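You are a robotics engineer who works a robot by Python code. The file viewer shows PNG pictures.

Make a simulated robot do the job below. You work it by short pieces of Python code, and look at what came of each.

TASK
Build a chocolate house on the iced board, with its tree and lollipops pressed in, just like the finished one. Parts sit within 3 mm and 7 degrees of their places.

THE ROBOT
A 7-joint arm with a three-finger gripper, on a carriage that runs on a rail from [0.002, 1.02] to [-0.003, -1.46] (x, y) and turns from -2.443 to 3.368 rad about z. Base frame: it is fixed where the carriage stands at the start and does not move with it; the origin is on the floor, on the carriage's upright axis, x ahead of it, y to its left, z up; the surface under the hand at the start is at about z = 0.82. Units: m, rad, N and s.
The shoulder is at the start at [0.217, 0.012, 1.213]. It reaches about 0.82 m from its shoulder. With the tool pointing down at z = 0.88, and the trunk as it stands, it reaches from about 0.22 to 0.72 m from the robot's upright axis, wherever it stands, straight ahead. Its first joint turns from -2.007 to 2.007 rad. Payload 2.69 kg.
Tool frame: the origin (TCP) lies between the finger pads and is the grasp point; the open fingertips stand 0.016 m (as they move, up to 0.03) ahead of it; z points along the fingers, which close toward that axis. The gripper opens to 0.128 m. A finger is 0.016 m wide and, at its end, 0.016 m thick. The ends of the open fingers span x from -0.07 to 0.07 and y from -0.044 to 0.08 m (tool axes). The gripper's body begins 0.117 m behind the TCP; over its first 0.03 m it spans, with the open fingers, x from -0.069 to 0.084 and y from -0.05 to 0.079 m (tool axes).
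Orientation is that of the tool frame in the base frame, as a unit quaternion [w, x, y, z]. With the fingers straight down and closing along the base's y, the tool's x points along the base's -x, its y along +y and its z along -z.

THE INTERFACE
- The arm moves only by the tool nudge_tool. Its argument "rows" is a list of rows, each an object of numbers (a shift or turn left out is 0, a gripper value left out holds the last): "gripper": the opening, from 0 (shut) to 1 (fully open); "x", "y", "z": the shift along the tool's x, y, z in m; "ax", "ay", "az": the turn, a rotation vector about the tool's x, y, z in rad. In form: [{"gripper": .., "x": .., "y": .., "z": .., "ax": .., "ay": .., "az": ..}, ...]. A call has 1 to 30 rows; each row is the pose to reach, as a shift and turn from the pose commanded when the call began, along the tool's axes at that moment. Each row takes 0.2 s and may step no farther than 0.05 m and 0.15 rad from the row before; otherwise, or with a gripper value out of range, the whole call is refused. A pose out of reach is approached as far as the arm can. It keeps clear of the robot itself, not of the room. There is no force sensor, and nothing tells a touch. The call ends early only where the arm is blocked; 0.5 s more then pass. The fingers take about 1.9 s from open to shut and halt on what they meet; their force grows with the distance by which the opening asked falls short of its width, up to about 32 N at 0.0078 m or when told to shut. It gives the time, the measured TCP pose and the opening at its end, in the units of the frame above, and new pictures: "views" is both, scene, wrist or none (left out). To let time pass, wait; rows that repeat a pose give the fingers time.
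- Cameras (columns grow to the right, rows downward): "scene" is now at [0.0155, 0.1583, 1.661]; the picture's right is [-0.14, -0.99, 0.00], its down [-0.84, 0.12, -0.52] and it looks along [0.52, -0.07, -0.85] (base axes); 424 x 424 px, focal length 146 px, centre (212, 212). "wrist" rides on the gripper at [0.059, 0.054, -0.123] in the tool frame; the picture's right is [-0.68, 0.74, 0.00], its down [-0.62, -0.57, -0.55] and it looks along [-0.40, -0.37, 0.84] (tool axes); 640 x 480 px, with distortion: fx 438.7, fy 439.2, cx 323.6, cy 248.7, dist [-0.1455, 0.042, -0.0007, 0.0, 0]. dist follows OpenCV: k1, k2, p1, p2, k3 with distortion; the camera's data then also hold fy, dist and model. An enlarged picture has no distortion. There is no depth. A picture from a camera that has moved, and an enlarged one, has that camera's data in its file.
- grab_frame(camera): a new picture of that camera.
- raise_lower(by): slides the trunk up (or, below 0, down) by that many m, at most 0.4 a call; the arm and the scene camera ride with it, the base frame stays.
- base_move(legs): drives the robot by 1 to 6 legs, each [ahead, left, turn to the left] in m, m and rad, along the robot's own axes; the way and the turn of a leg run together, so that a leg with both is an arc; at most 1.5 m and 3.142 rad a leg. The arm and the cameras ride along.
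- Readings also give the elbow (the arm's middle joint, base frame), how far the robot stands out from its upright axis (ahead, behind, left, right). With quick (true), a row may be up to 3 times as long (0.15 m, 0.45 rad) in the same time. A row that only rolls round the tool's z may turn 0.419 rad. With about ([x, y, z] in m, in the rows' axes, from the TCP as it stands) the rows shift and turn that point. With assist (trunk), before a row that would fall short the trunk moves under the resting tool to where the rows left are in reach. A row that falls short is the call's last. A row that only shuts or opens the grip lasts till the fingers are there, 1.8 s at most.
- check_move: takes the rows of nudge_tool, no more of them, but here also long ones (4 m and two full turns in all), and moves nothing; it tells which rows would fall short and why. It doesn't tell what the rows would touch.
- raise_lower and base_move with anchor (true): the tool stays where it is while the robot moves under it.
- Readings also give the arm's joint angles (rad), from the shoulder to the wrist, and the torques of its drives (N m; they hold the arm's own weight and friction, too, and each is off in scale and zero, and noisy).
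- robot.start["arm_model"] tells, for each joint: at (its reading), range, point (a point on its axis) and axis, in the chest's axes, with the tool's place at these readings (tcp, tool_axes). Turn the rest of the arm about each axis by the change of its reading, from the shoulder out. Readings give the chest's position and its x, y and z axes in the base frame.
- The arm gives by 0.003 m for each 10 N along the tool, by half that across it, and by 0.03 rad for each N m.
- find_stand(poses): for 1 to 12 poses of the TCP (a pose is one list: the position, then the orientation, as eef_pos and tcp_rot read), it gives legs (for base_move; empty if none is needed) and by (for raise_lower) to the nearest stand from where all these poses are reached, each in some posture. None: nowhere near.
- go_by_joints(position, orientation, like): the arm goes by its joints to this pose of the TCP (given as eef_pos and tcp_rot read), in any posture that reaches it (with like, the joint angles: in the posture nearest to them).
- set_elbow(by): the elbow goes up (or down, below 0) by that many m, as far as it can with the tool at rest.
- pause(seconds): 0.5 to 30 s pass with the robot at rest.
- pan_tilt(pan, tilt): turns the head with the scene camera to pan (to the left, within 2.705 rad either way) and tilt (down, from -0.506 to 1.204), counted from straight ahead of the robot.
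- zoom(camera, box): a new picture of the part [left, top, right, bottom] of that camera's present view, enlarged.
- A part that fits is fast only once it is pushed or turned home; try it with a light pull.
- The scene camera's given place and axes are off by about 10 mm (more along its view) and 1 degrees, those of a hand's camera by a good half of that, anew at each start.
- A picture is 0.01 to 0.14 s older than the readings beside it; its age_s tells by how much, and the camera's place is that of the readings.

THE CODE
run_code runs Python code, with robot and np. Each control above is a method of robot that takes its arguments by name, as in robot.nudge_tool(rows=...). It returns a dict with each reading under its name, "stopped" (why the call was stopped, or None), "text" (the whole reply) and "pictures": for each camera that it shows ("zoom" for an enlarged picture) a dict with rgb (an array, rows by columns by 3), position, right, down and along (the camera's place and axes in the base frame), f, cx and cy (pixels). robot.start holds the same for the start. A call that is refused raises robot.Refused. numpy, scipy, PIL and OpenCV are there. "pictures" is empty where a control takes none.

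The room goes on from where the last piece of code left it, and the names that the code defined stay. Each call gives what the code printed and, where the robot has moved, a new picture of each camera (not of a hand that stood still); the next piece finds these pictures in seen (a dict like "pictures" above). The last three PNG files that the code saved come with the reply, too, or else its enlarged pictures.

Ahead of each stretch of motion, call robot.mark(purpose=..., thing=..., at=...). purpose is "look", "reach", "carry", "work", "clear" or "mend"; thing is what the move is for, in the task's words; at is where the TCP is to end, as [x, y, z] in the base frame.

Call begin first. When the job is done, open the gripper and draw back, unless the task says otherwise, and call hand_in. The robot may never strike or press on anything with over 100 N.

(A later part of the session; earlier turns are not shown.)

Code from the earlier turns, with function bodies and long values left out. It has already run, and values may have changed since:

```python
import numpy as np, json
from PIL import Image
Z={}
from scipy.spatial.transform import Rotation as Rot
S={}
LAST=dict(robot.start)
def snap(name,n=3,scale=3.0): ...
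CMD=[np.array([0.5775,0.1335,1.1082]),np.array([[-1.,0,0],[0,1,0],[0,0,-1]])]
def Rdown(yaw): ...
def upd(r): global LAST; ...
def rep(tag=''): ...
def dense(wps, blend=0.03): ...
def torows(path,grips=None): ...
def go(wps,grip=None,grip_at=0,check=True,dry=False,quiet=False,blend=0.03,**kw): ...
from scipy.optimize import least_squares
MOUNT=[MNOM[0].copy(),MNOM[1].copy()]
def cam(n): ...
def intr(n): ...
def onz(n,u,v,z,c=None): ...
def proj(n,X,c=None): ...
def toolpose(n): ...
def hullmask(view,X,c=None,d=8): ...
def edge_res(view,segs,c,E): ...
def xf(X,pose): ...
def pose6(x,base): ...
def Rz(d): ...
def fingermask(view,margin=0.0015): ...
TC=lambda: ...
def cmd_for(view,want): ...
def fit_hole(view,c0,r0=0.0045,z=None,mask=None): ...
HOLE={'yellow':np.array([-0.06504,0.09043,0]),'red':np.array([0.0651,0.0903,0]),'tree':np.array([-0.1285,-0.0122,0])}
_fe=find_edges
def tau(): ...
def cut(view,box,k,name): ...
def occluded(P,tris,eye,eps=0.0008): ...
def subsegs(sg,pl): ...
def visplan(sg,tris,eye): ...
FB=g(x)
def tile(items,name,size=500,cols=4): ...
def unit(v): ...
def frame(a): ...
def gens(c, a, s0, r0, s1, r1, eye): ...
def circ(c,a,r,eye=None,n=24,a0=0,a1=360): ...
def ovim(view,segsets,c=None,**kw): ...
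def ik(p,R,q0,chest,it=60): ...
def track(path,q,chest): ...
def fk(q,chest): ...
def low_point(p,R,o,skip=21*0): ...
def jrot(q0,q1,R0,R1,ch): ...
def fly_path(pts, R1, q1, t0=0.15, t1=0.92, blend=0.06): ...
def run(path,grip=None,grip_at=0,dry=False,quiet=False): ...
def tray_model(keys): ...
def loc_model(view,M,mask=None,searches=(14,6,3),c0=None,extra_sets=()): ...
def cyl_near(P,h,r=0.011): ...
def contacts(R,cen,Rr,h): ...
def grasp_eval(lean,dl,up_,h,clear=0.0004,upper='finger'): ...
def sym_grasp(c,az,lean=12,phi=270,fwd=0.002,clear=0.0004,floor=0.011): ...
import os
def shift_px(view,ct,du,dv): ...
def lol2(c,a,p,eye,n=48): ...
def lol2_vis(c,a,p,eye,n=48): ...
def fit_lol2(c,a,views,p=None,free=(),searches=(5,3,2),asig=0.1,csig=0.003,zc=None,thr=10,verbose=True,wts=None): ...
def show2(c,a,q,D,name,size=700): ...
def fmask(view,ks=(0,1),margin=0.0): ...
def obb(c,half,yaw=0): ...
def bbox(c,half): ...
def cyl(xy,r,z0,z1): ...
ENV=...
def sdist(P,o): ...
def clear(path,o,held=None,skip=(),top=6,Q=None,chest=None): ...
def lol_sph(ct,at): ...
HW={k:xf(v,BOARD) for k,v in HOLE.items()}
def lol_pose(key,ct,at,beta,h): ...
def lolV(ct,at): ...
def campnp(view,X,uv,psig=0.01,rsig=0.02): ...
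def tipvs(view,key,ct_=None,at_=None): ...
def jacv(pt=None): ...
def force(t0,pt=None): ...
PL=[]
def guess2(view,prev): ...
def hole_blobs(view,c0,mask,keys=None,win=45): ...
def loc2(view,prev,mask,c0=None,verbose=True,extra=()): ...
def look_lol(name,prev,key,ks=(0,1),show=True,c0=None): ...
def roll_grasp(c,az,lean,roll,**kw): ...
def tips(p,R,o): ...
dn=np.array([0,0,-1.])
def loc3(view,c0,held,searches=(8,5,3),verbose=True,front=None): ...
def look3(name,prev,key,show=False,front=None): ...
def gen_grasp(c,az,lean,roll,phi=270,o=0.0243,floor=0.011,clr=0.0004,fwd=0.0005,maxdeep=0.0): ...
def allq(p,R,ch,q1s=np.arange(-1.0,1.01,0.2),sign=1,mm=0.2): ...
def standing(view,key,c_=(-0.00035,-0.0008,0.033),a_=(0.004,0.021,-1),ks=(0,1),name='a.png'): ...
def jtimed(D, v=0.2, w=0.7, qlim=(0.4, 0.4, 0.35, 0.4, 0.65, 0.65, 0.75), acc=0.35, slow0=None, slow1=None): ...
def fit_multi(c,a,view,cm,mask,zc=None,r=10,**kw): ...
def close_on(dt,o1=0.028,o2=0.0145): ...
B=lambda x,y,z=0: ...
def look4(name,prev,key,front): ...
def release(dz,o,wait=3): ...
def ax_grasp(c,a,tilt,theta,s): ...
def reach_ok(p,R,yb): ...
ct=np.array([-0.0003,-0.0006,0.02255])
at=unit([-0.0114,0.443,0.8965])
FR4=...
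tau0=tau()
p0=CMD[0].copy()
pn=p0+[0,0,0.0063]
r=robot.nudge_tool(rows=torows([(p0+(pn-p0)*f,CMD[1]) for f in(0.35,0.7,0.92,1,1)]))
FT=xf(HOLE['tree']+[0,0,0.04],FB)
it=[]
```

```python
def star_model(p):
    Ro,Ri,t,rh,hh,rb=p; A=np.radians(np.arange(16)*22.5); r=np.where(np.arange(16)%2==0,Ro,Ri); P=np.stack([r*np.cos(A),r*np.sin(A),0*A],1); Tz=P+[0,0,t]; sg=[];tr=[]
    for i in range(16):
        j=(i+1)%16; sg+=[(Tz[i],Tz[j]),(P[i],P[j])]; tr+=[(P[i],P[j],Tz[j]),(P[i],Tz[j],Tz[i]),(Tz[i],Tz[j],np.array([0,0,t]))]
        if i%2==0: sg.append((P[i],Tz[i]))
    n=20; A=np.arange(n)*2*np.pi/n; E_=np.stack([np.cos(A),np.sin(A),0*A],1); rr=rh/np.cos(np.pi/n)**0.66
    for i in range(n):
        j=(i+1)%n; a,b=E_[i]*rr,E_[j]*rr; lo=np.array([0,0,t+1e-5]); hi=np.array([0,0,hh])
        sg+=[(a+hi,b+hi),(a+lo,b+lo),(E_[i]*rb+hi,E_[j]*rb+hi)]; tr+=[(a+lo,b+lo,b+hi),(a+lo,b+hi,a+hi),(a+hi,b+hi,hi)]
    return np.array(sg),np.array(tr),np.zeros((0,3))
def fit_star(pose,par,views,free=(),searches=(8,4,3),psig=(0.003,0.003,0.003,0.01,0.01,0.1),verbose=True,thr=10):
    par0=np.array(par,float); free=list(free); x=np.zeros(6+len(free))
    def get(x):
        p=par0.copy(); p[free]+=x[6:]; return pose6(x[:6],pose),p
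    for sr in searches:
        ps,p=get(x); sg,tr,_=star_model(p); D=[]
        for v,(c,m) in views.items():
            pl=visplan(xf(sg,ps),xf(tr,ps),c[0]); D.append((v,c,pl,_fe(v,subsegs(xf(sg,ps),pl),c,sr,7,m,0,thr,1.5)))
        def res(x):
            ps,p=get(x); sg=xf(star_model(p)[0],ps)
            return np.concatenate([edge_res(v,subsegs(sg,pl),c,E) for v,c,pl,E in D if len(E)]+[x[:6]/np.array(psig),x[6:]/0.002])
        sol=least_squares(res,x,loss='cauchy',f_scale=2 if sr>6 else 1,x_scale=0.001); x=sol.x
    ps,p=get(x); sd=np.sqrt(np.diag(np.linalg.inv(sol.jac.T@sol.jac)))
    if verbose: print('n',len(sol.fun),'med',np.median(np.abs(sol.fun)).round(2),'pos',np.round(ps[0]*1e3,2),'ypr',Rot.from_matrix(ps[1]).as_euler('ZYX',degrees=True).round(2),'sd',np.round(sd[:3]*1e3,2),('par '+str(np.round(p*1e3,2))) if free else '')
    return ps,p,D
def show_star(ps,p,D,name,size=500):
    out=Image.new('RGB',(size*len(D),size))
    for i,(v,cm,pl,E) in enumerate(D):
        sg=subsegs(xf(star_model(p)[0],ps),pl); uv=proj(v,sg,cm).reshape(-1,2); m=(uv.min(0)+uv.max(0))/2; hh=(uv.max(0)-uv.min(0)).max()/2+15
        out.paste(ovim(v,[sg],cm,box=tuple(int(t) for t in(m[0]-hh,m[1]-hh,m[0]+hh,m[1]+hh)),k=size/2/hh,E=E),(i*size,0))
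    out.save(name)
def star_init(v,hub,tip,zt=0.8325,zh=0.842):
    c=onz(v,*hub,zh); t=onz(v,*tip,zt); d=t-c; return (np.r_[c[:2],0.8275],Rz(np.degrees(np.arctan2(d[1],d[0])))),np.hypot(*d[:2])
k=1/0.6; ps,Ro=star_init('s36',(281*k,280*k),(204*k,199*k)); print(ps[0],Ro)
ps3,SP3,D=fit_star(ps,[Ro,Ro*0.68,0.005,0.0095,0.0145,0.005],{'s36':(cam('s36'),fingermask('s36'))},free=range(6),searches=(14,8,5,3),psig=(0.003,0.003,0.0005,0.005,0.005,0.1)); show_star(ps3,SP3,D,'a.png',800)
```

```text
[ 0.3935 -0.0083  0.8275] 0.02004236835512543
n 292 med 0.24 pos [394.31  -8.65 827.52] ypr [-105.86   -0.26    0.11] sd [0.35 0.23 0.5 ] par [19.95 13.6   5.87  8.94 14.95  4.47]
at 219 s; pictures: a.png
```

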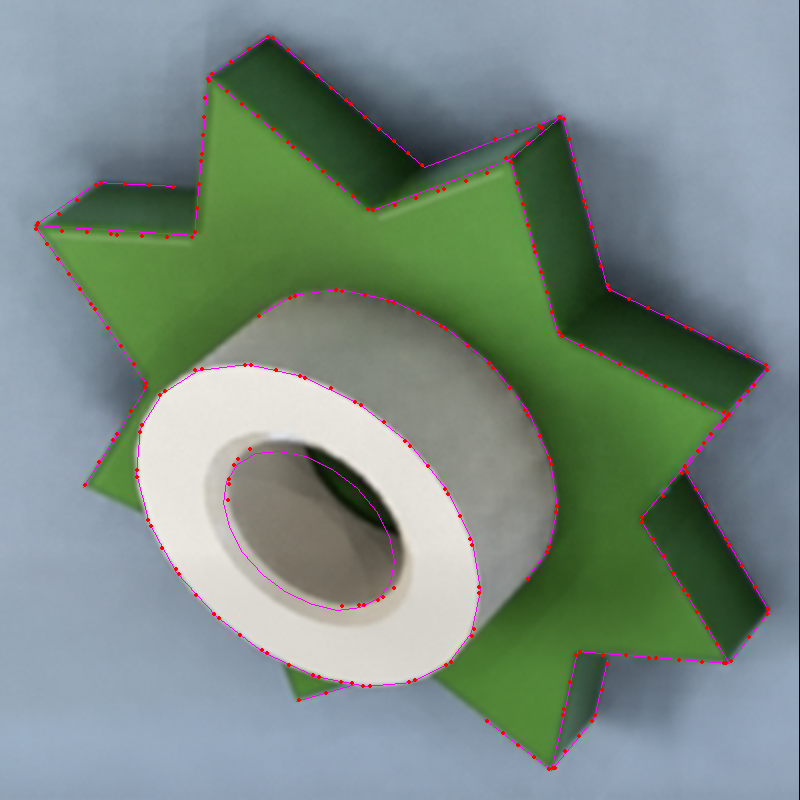

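```python
SPg=lambda Ro:np.array([Ro,Ro*0.68,0.006,0.009,0.015,0.0055])
STAR={}; STAR[3]=(ps3,SPg(0.020)); out=Image.new('RGB',(1500,1000)); k=1/0.7
for i,(n,v,hub,tip,vs) in enumerate([(2,'s46',(924*k,95*k),(1034*k,47*k),['s46','s47']),(4,'s60',(707*k,110*k),(733*k,52*k),['s60','s46']),(1,'s66',(418/0.6,258/0.6),(418/0.6,187/0.6),['s66','s60'])]):
    ps,Ro=star_init(v,hub,tip,0.8335,0.8425); print(n,ps[0],Ro)
    ps,p,D=fit_star(ps,SPg(Ro),{v:(cam(v),fingermask(v))},free=(0,1),searches=(14,8,5,3),psig=(0.003,0.003,0.0005,0.005,0.005,0.1)); STAR[n]=(ps,p); show_star(ps,p,D,'t.png',500); out.paste(Image.open('t.png'),(500*i,0))
    w=vs[1]; ps2,p2,D=fit_star(ps,p,{w:(cam(w),fingermask(w))},searches=(18,8,5,3),psig=(0.003,0.003,0.0005,0.005,0.005,0.02)); show_star(ps2,p2,D,'t.png',500); out.paste(Image.open('t.png'),(500*i,500))
out.save('a.png'); os.remove('t.png')
```

```text
2 [0.3865 0.5087 0.8275] 0.02423510585874373
n 250 med 0.19 pos [385.63 507.7  827.2 ] ypr [94.72  0.06  0.14] sd [0.14 0.17 0.43] par [25.   17.05  6.    9.   15.    5.5 ]
n 197 med 0.31 pos [385.18 506.54 826.73] ypr [94.77 -0.22 -0.22] sd [0.4  0.14 0.3 ] 
4 [0.4044 0.3722 0.8275] 0.01459259737003532
n 174 med 0.2 pos [404.19 371.39 827.38] ypr [153.14  -0.11   0.07] sd [0.11 0.32 0.4 ] par [14.96 10.24  6.    9.   15.    5.5 ]
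n 165 med 0.2 pos [404.43 371.2  827.22] ypr [153.18  -0.14   0.12] sd [0.11 0.4  0.4 ] 
1 [0.4193 0.2448 0.8275] 0.028855097289641016
n 208 med 0.16 pos [418.03 239.82 827.56] ypr [153.     0.     0.11] sd [0.18 0.53 0.45] par [29.87 20.37  6.    9.   15.    5.5 ]
n 219 med 0.21 pos [418.09 239.26 827.89] ypr [152.95   0.04   0.38] sd [0.08 0.48 0.36]
at 219 s; pictures: a.png
```

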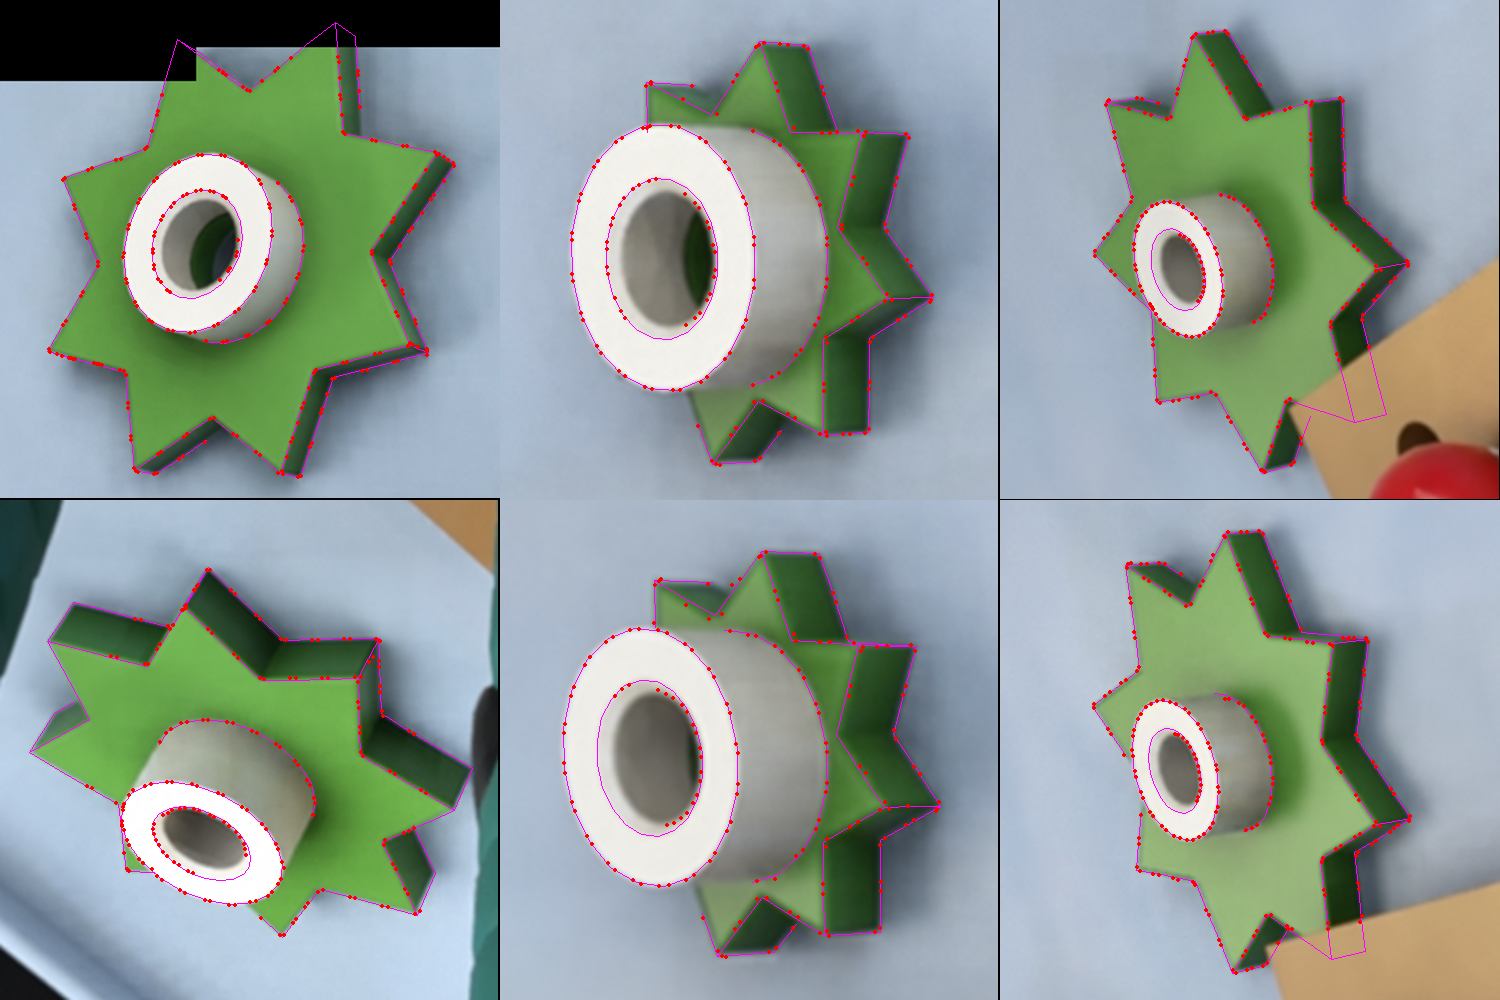

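```python
for n,Ro in((1,0.030),(2,0.025),(3,0.020),(4,0.015)): STAR[n]=(STAR[n][0],SPg(Ro))
ft=xf(HOLE['tree'],FB)
def stack(c,yaws,z0=0.0,dz=0.015):
    sg=[];tr=[]
    for n,y in zip((1,2,3,4),yaws):
        s,t,_=star_model(STAR[n][1]); ps=(c+[0,0,z0+dz*(n-1)],Rz(y)); sg.append(xf(s,ps)); tr.append(xf(t,ps))
    return sg,tr
out=Image.new('RGB',(1600,1600))
for j,ys in enumerate(([0,22.5,0,22.5],[22.5,0,22.5,0])):
  for i,v in enumerate(('s0','s1')):
    sg,tr=stack(ft,np.array(ys)+89.86); cm=cam(v); TR=np.concatenate(tr); vis=[subsegs(s,visplan(s,TR,cm[0])) for s in sg]; u=proj(v,ft+[0,0,0.04]); h=170
    out.paste(ovim(v,vis,cm,box=(int(u[0]-h),int(u[1]-h),int(u[0]+h),int(u[1]+h)),k=400/h),(800*i,800*j))
out.save('a.png')
```

```text
at 219 s; pictures: a.png
```

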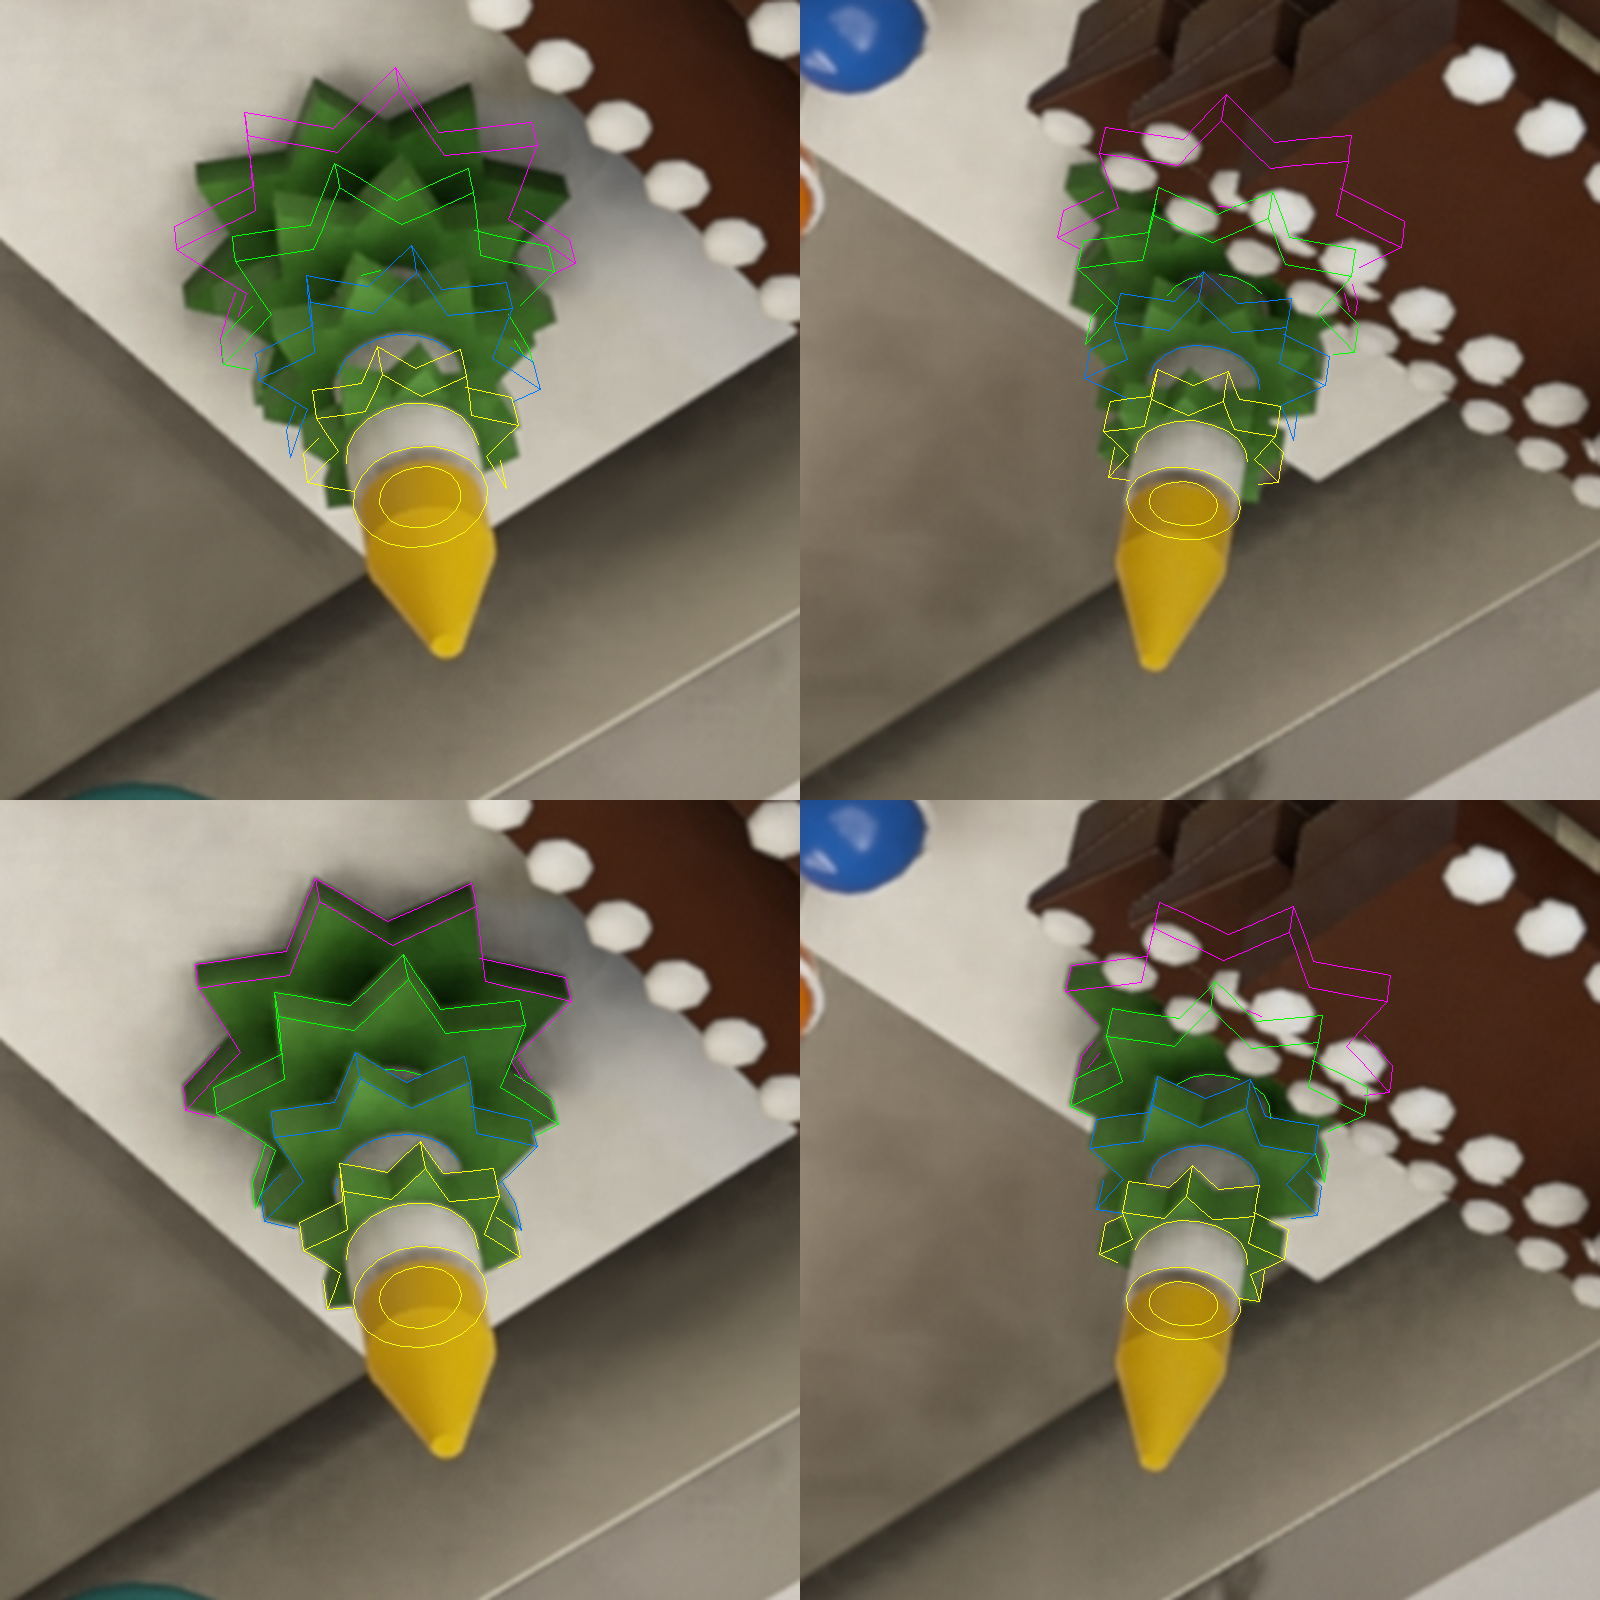

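```python
def rev_tris(c,a,prof,n=20):
    e1,e2=frame(a); A=np.arange(n+1)*2*np.pi/n; E_=np.cos(A)[:,None]*e1+np.sin(A)[:,None]*e2; pr=[(prof[0][0],0)]+list(prof)+[(prof[-1][0],0)]; tr=[]
    for (s0,r0),(s1,r1) in zip(pr[:-1],pr[1:]):
        P=c+a*s0+E_*r0*0.985; Q=c+a*s1+E_*r1*0.985
        for i in range(n): tr+=[(P[i],P[i+1],Q[i+1]),(P[i],Q[i+1],Q[i])]
    tr=np.array(tr); return tr[np.linalg.norm(np.cross(tr[:,1]-tr[:,0],tr[:,2]-tr[:,0]),axis=1)>1e-12]
def rev_segs(c,a,prof,eye,rings):
    sg=[]
    for (s0,r0),(s1,r1) in zip(prof[:-1],prof[1:]):
        if abs(s1-s0)<2e-4: continue
        for A_,B_ in gens(c,a,s0,r0,s1,r1,eye): sg+=[(A_+(B_-A_)*t/4,A_+(B_-A_)*(t+1)/4) for t in range(4)]
    for i in rings: sg+=circ(c+a*prof[i][0],a,prof[i][1],eye,16)
    return np.array(sg)
def fit_rev(c,a,pf,par,rings,views,free=(),searches=(8,4,3),csig=0.003,asig=0.05,thr=10,verbose=True,zc=None,ot=None):
    par0=np.array(par,float); free=list(free); c0=np.array(c,float); a0=unit(a); e1,e2=frame(a0); x=np.zeros(5+len(free))
    def get(x):
        p=par0.copy(); p[free]+=x[5:]; return c0+x[:3],unit(a0+e1*x[3]*25+e2*x[4]*25),p
    for sr in searches:
        c,a,p=get(x); D=[]; tr=rev_tris(c,a,pf(p)); tr=tr if ot is None else np.r_[tr,ot]
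        for v,(cm,m) in views.items():
            sg=rev_segs(c,a,pf(p),cm[0],rings); k=np.nonzero(~occluded(sg.mean(1),tr,cm[0]))[0]
            if m is None: m=np.zeros((S[v] if v in S else Z[v])['rgb'].shape[:2],np.uint8)
            D.append((v,cm,k,_fe(v,sg[k],cm,sr,6,m,0,thr,0.3)))
        def res(x):
            c,a,p=get(x); r=[edge_res(v,rev_segs(c,a,pf(p),cm[0],rings)[k],cm,E) for v,cm,k,E in D if len(E)]
            r.append(np.r_[x[:3]/csig,x[3:5]*25/asig,x[5:]/0.002])
            if zc is not None: r.append([(c[2]-zc)/0.001]*30)
            return np.concatenate(r)
        sol=least_squares(res,x,loss='cauchy',f_scale=2 if sr>5 else 0.9,x_scale=0.001); x=sol.x
    c,a,p=get(x); sd=np.sqrt(np.diag(np.linalg.inv(sol.jac.T@sol.jac)))
    if verbose: print('n',len(sol.fun),'med',np.median(np.abs(sol.fun)).round(2),'c',np.round(c*1e3,2),'a',np.round(a,4),'sd',np.round(sd[:5]*1e3,2),('par '+str(np.round(p*1e3,2))) if free else '')
    return c,a,p,[(v,cm,rev_segs(c,a,pf(p),cm[0],rings)[k],E) for v,cm,k,E in D]
def show_rev(D,name,size=500):
    out=Image.new('RGB',(size*len(D),size))
    for i,(v,cm,sg,E) in enumerate(D):
        uv=proj(v,sg,cm).reshape(-1,2); m=(uv.min(0)+uv.max(0))/2; hh=(uv.max(0)-uv.min(0)).max()/2+15
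        out.paste(ovim(v,[sg],cm,box=tuple(int(t) for t in(m[0]-hh,m[1]-hh,m[0]+hh,m[1]+hh)),k=size/2/hh,E=E),(i*size,0))
    out.save(name)
UP=np.array([0,0,1.])
tip_pf=lambda p:[(0,p[0]),(p[1],p[0]),(p[2],p[3])]
c_,a_,TP,D=fit_rev(ft+[0,0,0.060],UP,tip_pf,[0.008,0.01,0.029,0.002],(0,1,2),{v:(cam(v),None) for v in('s0','s1')},free=range(4),csig=0.001,asig=0.01,zc=ft[2]+0.06); print(c_-ft); show_rev(D,'a.png',400)
ctip,a_,TP2,D=fit_rev([0.5065,0.5105,0.8275],UP,tip_pf,TP,(0,1,2),{v:(cam(v),fingermask(v)) for v in('s10','s11','s60','s66')},free=range(4),searches=(14,8,4,3),asig=0.01,zc=0.8275); show_rev(D,'b.png',400)
tile([('s60',1530,345,150),('s46',1090,640,100),('s47',1210,1220,180),('s18',*map(int,proj('s18',[0.46,0.479,0.88])),200)],'c.png',size=480,cols=4)
```

```text
n 168 med 0.18 c [775.6   40.7  907.02] a [-0.0062  0.0009  1.    ] sd [0.16 0.15 0.15 0.53 0.23] par [ 8.47 11.66 28.96  1.89]
[-0.0003  0.0001  0.0602]
n 410 med 0.75 c [506.7  510.35 827.14] a [-0.0094 -0.0116  0.9999] sd [0.03 0.03 0.2  0.04 0.07] par [ 8.37  7.02 23.49  2.12]
at 219 s; pictures: a.png, b.png, c.png
```

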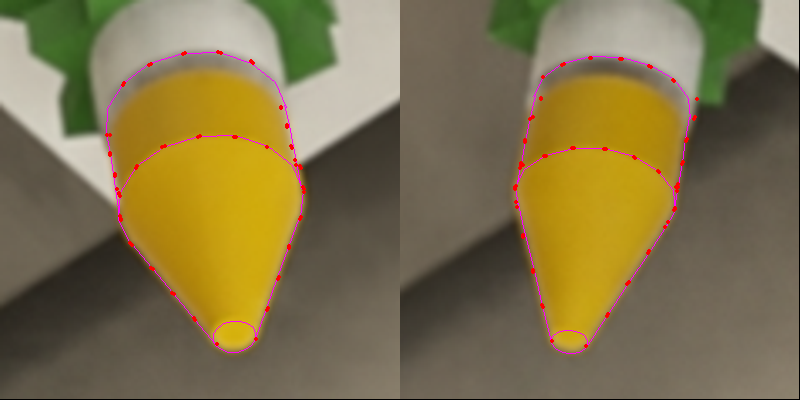

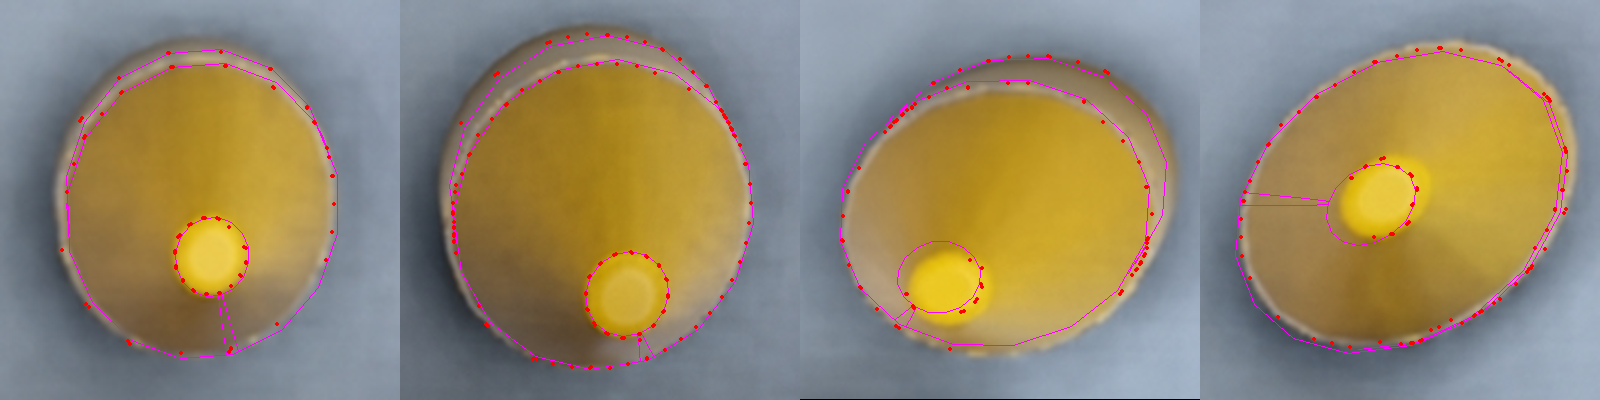

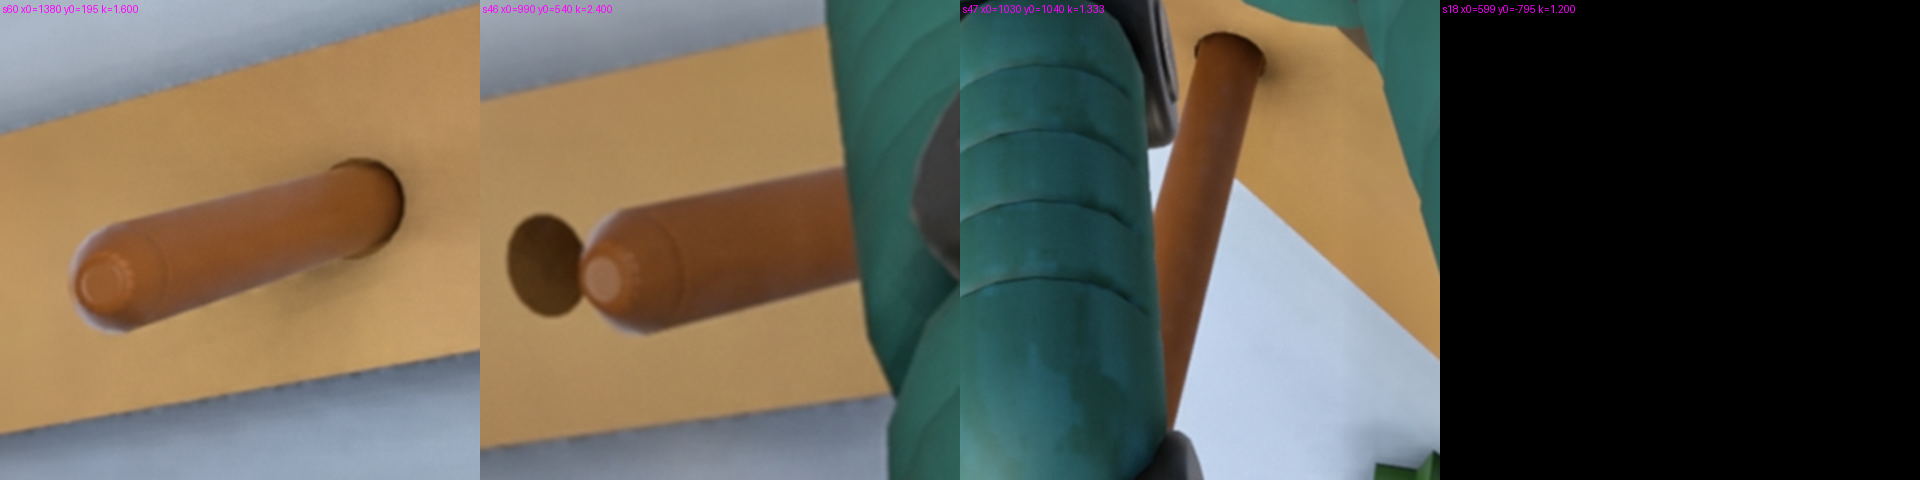

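```python
c_,a_,TP,D=fit_rev(ft+[0,0,0.063],UP,tip_pf,[0.0084,0.0088,0.026,0.002],(0,1,2),{v:(cam(v),None) for v in('s0','s1')},free=range(4),csig=0.001,asig=0.01,searches=(3,2,2)); print((c_-ft)*1e3); show_rev(D,'a.png',300)
trunk_top_pf=lambda p:[(-0.060,p[0]),(-p[1],p[0]),(0,p[2])]
cT,aT,TRP,D=fit_rev([0.4608,0.4802,0.9076],UP,trunk_top_pf,[0.004,0.005,0.0018],(1,2),{v:(cam(v),fingermask(v)) for v in('s60','s46')},free=(1,2),searches=(8,4,3)); show_rev(D,'b.png',400)
def hand_yaw(R): return np.degrees(np.arctan2(-R[1,0],-R[0,0]))
print(hand_yaw(Rdown(30)),hand_yaw(CMD[1]))
def q_at(p,R,qs,ch,n=25):
    # posture reached by tracking a straight way from the posture qs
    p0,R0,_=fk(qs,ch); rv=Rot.from_matrix(R@R0.T).as_rotvec(); q=qs.copy()
    for t in np.linspace(0,1,n)[1:]: q,e=ik(p0+(p-p0)*t,Rot.from_rotvec(rv*t).as_matrix()@R0,q,ch,it=25)
    return q,e
CH=np.array(LAST['chest position']); q0=np.array(LAST['joint angles']); ph=cT+[0,0,0.045]
for yaw in(-90,-60,-30,0,30,60,90,120,150,180,210,240):
    qa=allq(ph,Rdown(yaw),CH,[0.1]); qb=allq(HW['tree']+[0,0,0.08],Rdown(yaw),CH,[0.0]); print(yaw,'cam az',(180+yaw-42)%360,[np.round(q,2).tolist() for q in qa],[np.round(q,2).tolist() for q in qb])
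```

```text
n 149 med 0.18 c [775.51  40.74 909.92] a [-0.0116  0.0069  0.9999] sd [0.19 0.17 0.22 0.76 0.23] par [ 8.44  8.93 26.07  1.96]
[-0.3648  0.1607 63.0725]
n 143 med 0.55 c [460.75 479.89 907.77] a [0.0038 0.0677 0.9977] sd [0.04 0.21 0.34 0.33 0.47] par [4.   6.76 1.75]
29.999999999999996 3.4574904059603533
-90 cam az 48 [[0.1, -1.15, 1.14, 0.98, -0.33, 1.21, 2.29]] [[0.0, 1.07, 1.24, 0.87, -0.34, 1.22, 0.17]]
-60 cam az 78 [[0.1, -1.15, 1.14, 0.98, -0.33, 1.21, 1.77]] [[0.0, 1.07, 1.24, 0.87, -0.34, 1.22, -0.36]]
-30 cam az 108 [[0.1, -1.15, 1.14, 0.98, -0.33, 1.21, 1.25]] [[0.0, 1.07, 1.24, 0.87, -0.34, 1.22, -0.88]]
0 cam az 138 [[0.1, -1.15, 1.14, 0.98, -0.33, 1.21, 0.72]] [[0.0, 1.07, 1.24, 0.87, -0.34, 1.22, -1.4]]
30 cam az 168 [[0.1, -1.15, 1.14, 0.98, -0.33, 1.21, 0.2]] [[0.0, 1.07, 1.24, 0.87, -0.34, 1.22, -1.93]]
60 cam az 198 [[0.1, -1.15, 1.14, 0.98, -0.33, 1.21, -0.33]] [[0.0, 1.07, 1.24, 0.87, -0.34, 1.22, -2.45]]
90 cam az 228 [[0.1, -1.15, 1.14, 0.98, -0.33, 1.21, -0.85]] []
120 cam az 258 [[0.1, -1.15, 1.14, 0.98, -0.33, 1.21, -1.37]] [[0.0, 1.07, 1.24, 0.87, -0.34, 1.22, 2.79]]
150 cam az 288 [[0.1, -1.15, 1.14, 0.98, -0.33, 1.21, -1.9]] [[0.0, 1.07, 1.24, 0.87, -0.34, 1.22, 2.26]]
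180 cam az 318 [[0.1, -1.15, 1.14, 0.98, -0.33, 1.21, -2.42]] [[0.0, 1.07, 1.24, 0.87, -0.34, 1.22, 1.74]]
210 cam az 348 [] [[0.0, 1.07, 1.24, 0.87, -0.34, 1.22, 1.22]]
240 cam az 18 [] [[0.0, 1.07, 1.24, 0.87, -0.34, 1.22, 0.69]]
at 219 s; pictures: a.png, b.png
```

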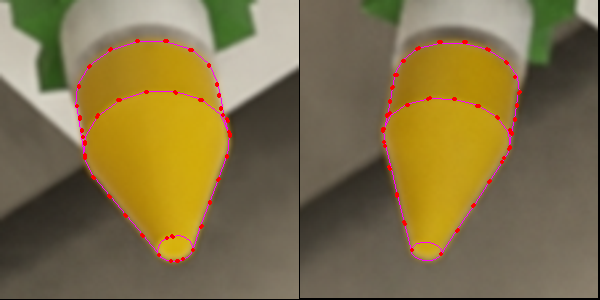

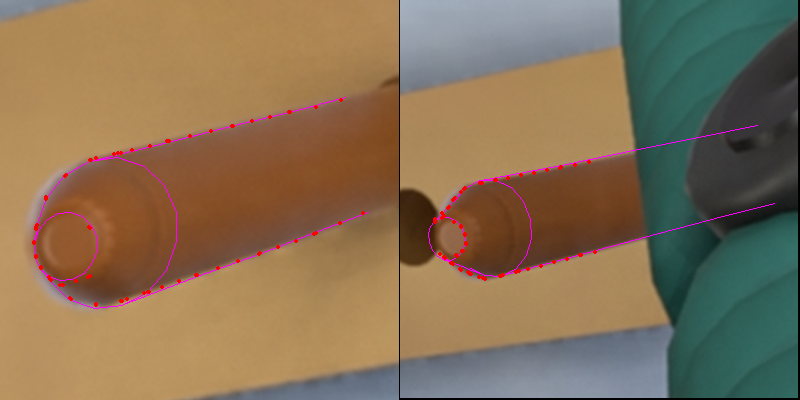

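```python
Rg=Rdown(5); ph=np.array([0.4607,0.4798,0.9077+0.047]); pb=CMD[0]-CMD[1][:,2]*0.045
q1=allq(ph,Rg,CH,[-0.45])[0]; print(q1)
def slerp_path(pts,R1,t0=0.1,t1=0.85,blend=0.06):
    I=np.eye(3); P=np.array([d[0] for d in dense([(CMD[0],I)]+[(p[:3],I,p[3]) if len(p)>3 else (p,I) for p in map(np.array,pts)],blend)])
    s=np.r_[0,np.cumsum(np.linalg.norm(np.diff(P,axis=0),axis=1))]; u=np.linspace(0,s[-1],400); P=np.stack([np.interp(u,s,P[:,k]) for k in range(3)],1)
    t=np.clip((u/s[-1]-t0)/(t1-t0),0,1); t=0.6*t+0.4*t*t*(3-2*t); rv=Rot.from_matrix(R1@CMD[1].T).as_rotvec()
    return [(p,Rot.from_rotvec(rv*x).as_matrix()@CMD[1]) for p,x in zip(P,t)]
D=slerp_path([(*(pb+[0,0,0.02]),0.04),(0.56,0.1,0.985,0.2),(*(ph+[0.01,-0.03,0.025]),0.04),ph],Rg,t0=0.06,t1=0.6)
path=jtimed(D,v=0.24,w=0.72,slow0=(0.02,0.05),slow1=(0.02,0.05))
run(path,dry=True); qe,e,Q=track(path,q0,CH); clear(path,0.036,Q=Q,chest=CH,top=4); clear(path[5:],0.036,Q=Q[5:],chest=CH,top=6)
```

```text
[-0.45   -0.477   0.9075  1.4963 -0.2252  0.8587  0.6146]
23 rows; every row is in reach | my ik err 0.0 end q [-0.22 -0.77  0.97  1.35 -0.25  0.96  0.65] min|q6| 0.71 margin 0.72 max step [0.08 0.04 0.06 0.08 0.11 0.05 0.09]
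  clear: hand-red 2 (row 0, z17), hand-red_s 17 (row 0, z22), hand-board 20 (row 0, z22), hand-trunk 24 (row 22, z22)
  clear: hand-trunk 24 (row 17, z22), hand-fin 37 (row 2, z-13), hand-tip 77 (row 17, z22), hand-rack 79 (row 17, z22), hand-red 85 (row 0, z22), hand-B4 88 (row 0, z22)
at 219 s; pictures: scene, wrist
```

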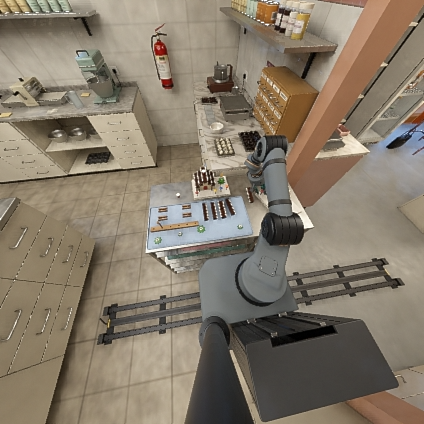

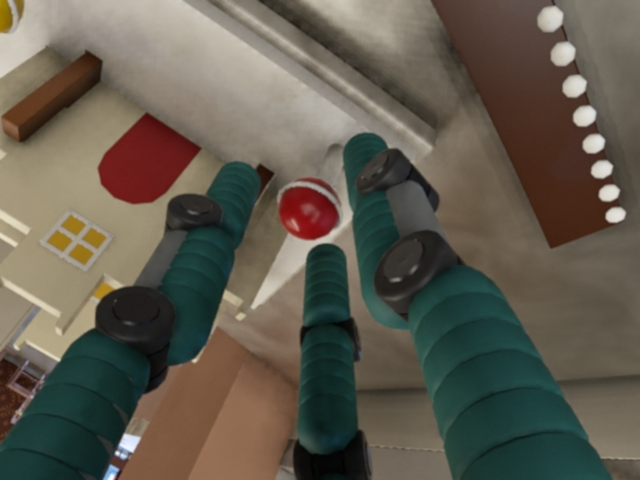

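```python
D=slerp_path([(*(pb+[0,0,0.012]),0.035),(0.515,0.08,0.985,0.2),(*(ph+[0.005,-0.03,0.025]),0.04),ph],Rg,t0=0.06,t1=0.6)
path=jtimed(D,v=0.24,w=0.72,slow0=(0.02,0.05),slow1=(0.02,0.05)); qe,e,Q=track(path,q0,CH); clear(path[5:],0.036,Q=Q[5:],chest=CH,top=3)
robot.mark(purpose='reach',thing='tree trunk',at=[0.4607,0.4798,0.90])
run(path,grip=0.026,grip_at=8); snap('s83'); cut('s83',(0,0,2160,1620),0.6,'a.png')
cT1,aT1,_,D=fit_rev(cT,UP,trunk_top_pf,[0.004,0.0052,0.0018],(1,2),{'s83':(cam('s83'),fingermask('s83',0.0005))},searches=(22,12,6,3),zc=0.9077,asig=0.02); show_rev(D,'b.png',500)
```

```text
clear: hand-trunk 24 (row 18, z22), hand-fin 64 (row 2, z-20), hand-tip 77 (row 18, z22)
run t 224.1 eef [0.4612 0.4792 0.9553] eef-cmd mm [ 0.5 -0.6  0.6] rot deg [-0.01  0.23 -0.3 ] open 0.0263 stopped None
   q [-0.211, -0.777, 0.974, 1.339, -0.255, 0.972, 0.646] tau [0.92, -0.27, -15.32, -4.51, 0.07, -0.09, 0.01] base [0.0025, 0.0691, 0.003] chest [0.0009, 0.0672, 1.2343]
n 108 med 0.41 c [459.16 477.53 907.62] a [-0.0093  0.0118  0.9999] sd [0.09 0.08 0.18 0.54 0.15]
at 224 s; pictures: scene, wrist, a.png, b.png
```

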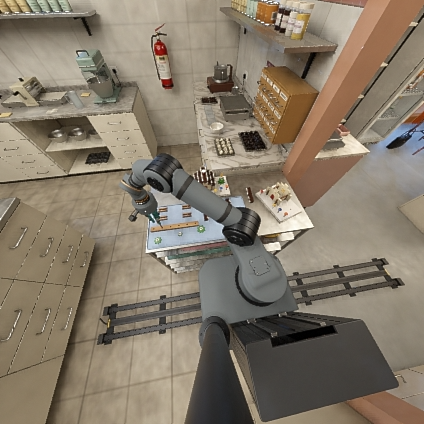

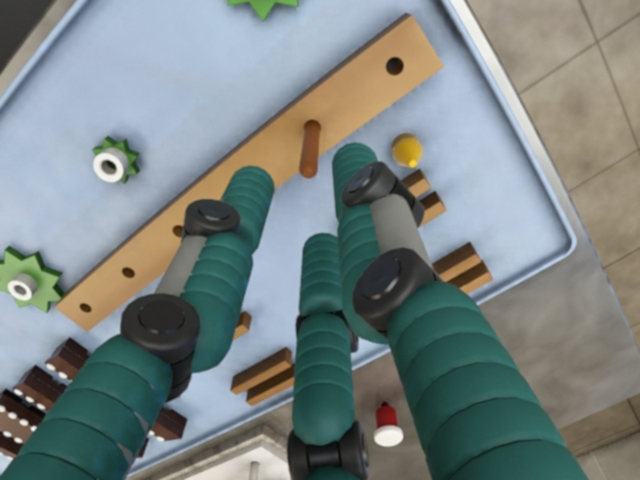

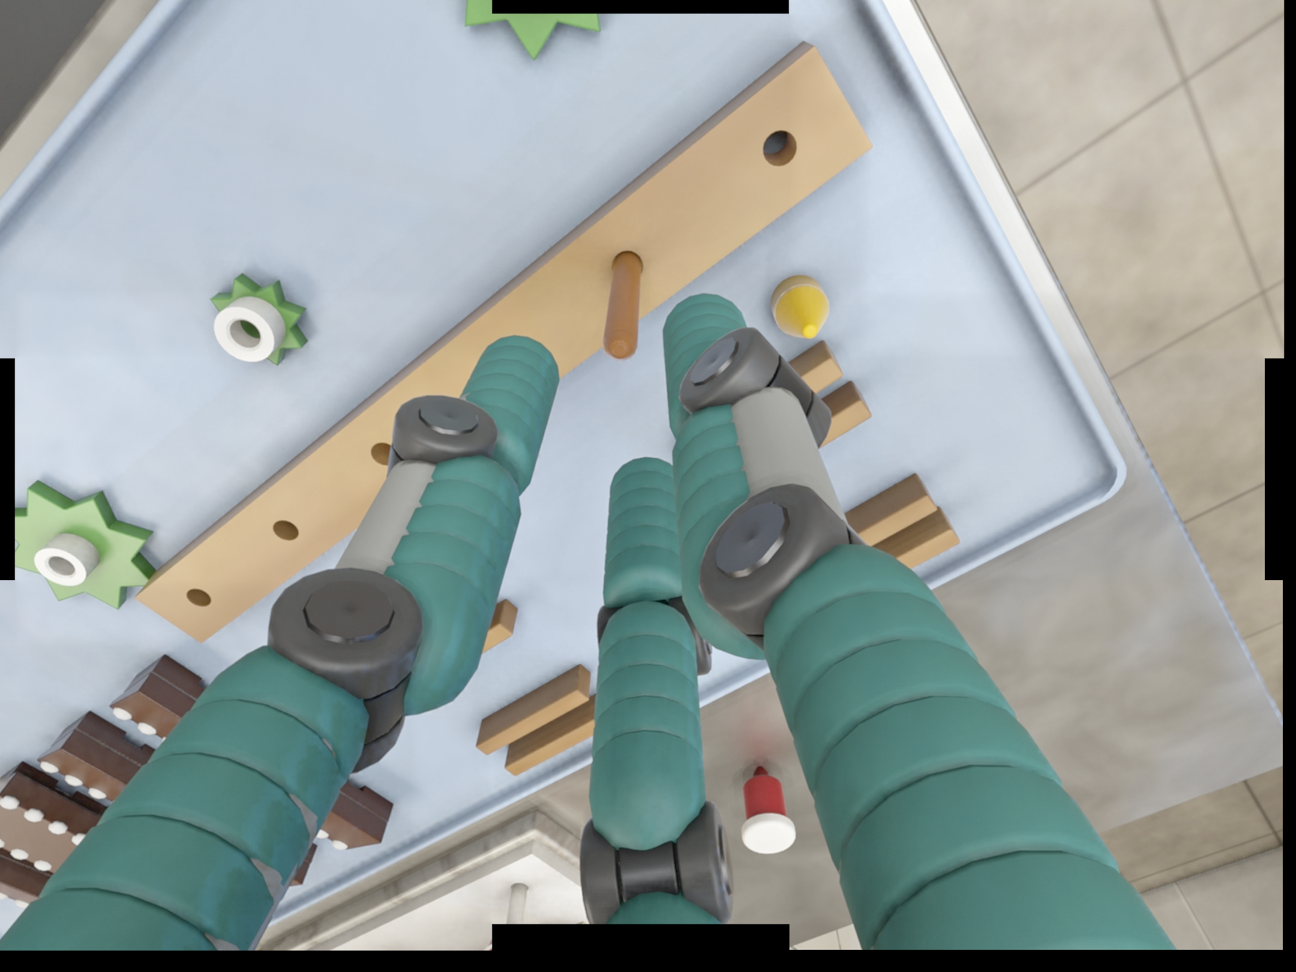

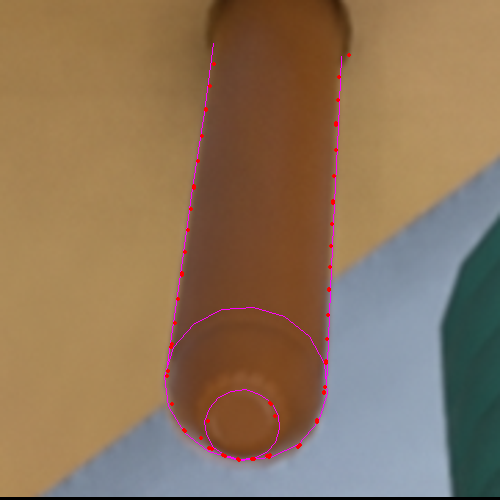

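```python
v='s83'; hb=fit_hole(v,onz(v,627/0.6,266/0.6,0.8456),mask=hullmask(v,np.array([cT1+d for d in([0.004,0,0],[-0.004,0,0],[0,0.004,0],[0,-0.004,0])]+[cT1-[0,0,0.06]+d for d in([0.004,0,0],[-0.004,0,0],[0,0.004,0],[0,-0.004,0])]),d=0)); print(hb)
print(onz(v,779/0.6,148/0.6,0.8456),onz(v,286/0.6,530/0.6,0.8456),onz(v,627/0.6,266/0.6,0.8456))
xy=(cT1[:2]+onz(v,627/0.6,266/0.6,0.8456)[:2])/2; print(xy)
cg=cmd_for(v,(np.r_[xy,0.9076-0.006],Rg)); tau0=tau()
go([(cg[0]+[0,0,0.035],cg[1],0.008),cg],v=0.07,slow1=(0.01,0.03),grip=0.017,grip_at=3); snap('s84')
trunk_pf=lambda p:[(0,p[2]),(p[1],p[0]),(p[3]-p[4],p[0]),(p[3],p[2])]     # from the top end down
c_,a_,_,D=fit_rev([0,0,-0.006],[0,0,1],lambda p:trunk_pf(p)[:2]+[(0.058,p[0])],[0.004,0.005,0.0018,0.08,0.0045],(0,1),{'s84':(TC(),fmask('s84',(0,1),0.0005))},searches=(16,8,4,3),asig=0.02,csig=0.002); show_rev(D,'b.png',500); cut('s84',(700,300,1400,1100),1,'a.png')
```

```text
(array([0.4593, 0.4773, 0.8456]), np.float64(0.004552433012511252), 21, np.float64(0.0096247548636956))
[0.4595 0.5293 0.8456] [0.4579 0.3217 0.8456] [0.4592 0.4772 0.8456]
[0.4592 0.4774]
go t 225.6 eef [0.4587 0.4774 0.9011] eef-cmd mm [-0.4 -1.2  0.3] rot deg [ 0.05 -0.01  0.13] open 0.0175 stopped None
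   q [-0.199, -0.794, 1.091, 1.339, -0.22, 0.826, 0.691] tau [1.06, -0.21, -15.62, -4.27, 0.05, -0.12, 0.02] base [0.0025, 0.0691, 0.003] chest [0.0009, 0.0672, 1.2343]
n 63 med 0.3 c [ 0.58  2.15 -7.09] a [-0.0892 -0.1109  0.9898] sd [0.57 0.64 1.38 0.11 0.58]
at 226 s; pictures: scene, wrist, b.png, a.png
```

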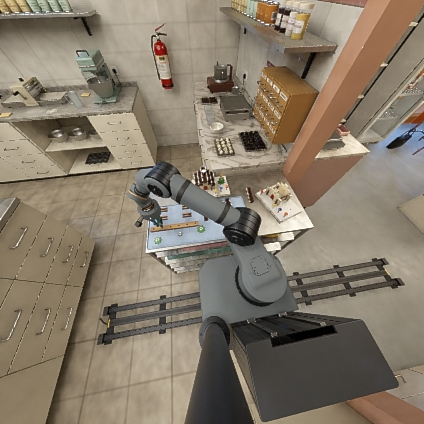

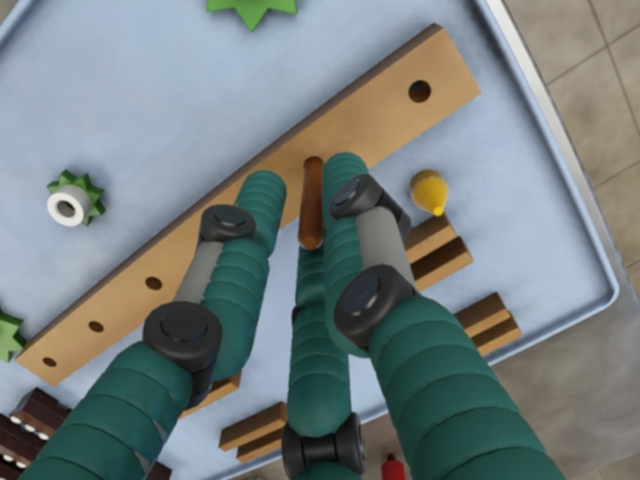

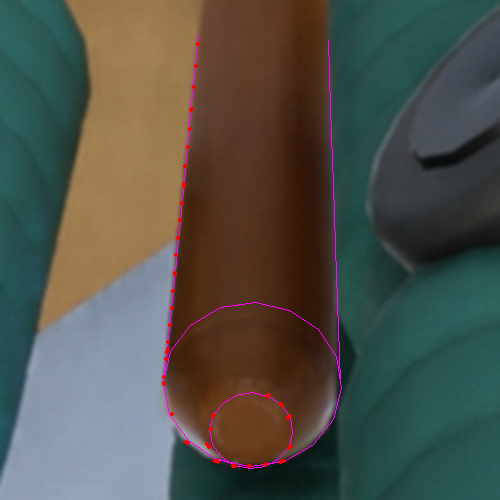

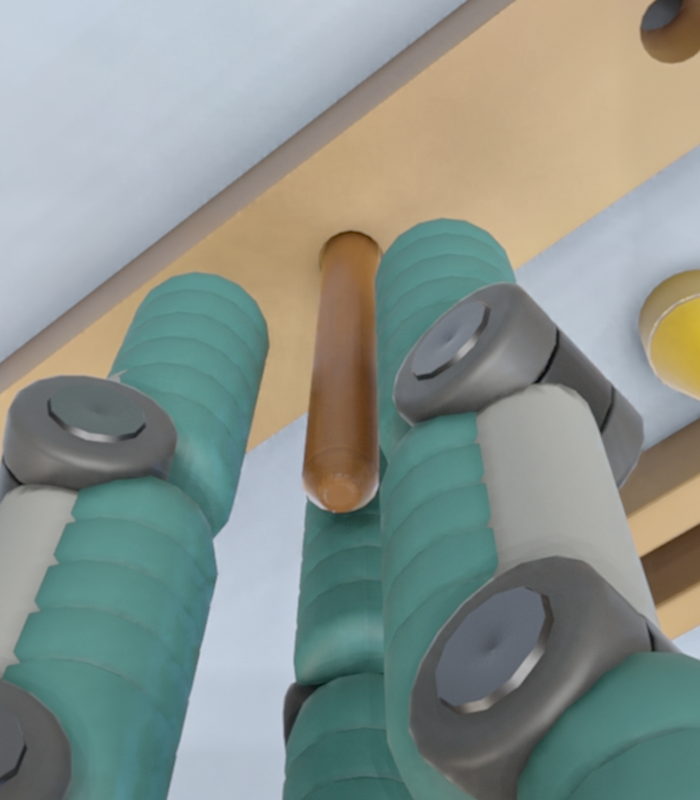

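```python
def tool_on_z(view,u,v,z):
    f,cx,cy=intr(view); d=MOUNT[1]@np.array([(u-cx)/f,(v-cy)/f,1]); return MOUNT[0]+d*(z-MOUNT[0][2])/d[2]
zt=toolpose('s84')[0][2]; b=tool_on_z('s84',1051,561,zt-0.8456); t_=tool_on_z('s84',1039,792,zt-0.9076); print(zt,b*1e3,t_*1e3)
dt=(b+t_)/2; dt[2]=0
close_on(dt,o1=0.012,o2=0.0); snap('s85'); cut('s85',(700,300,1400,1100),1,'a.png')
```

```text
0.9014107765048783 [ 0.0271  0.9655 55.8108] [ 0.6453  1.9945 -6.1892]
close t 227.7 eef [0.4585 0.4783 0.9021] eef-cmd mm [-0.2 -1.7  1.3] rot deg [ 0.05 -0.01  0.13] open 0.0076 stopped None
   q [-0.206, -0.787, 1.094, 1.328, -0.223, 0.833, 0.691] tau [0.13, 0.31, -15.51, -4.56, 0.07, -0.07, -0.05] base [0.0025, 0.0691, 0.003] chest [0.0008, 0.0672, 1.2343]
[-0.4 -0.2  0.4]
at 228 s; pictures: scene, wrist, a.png
```

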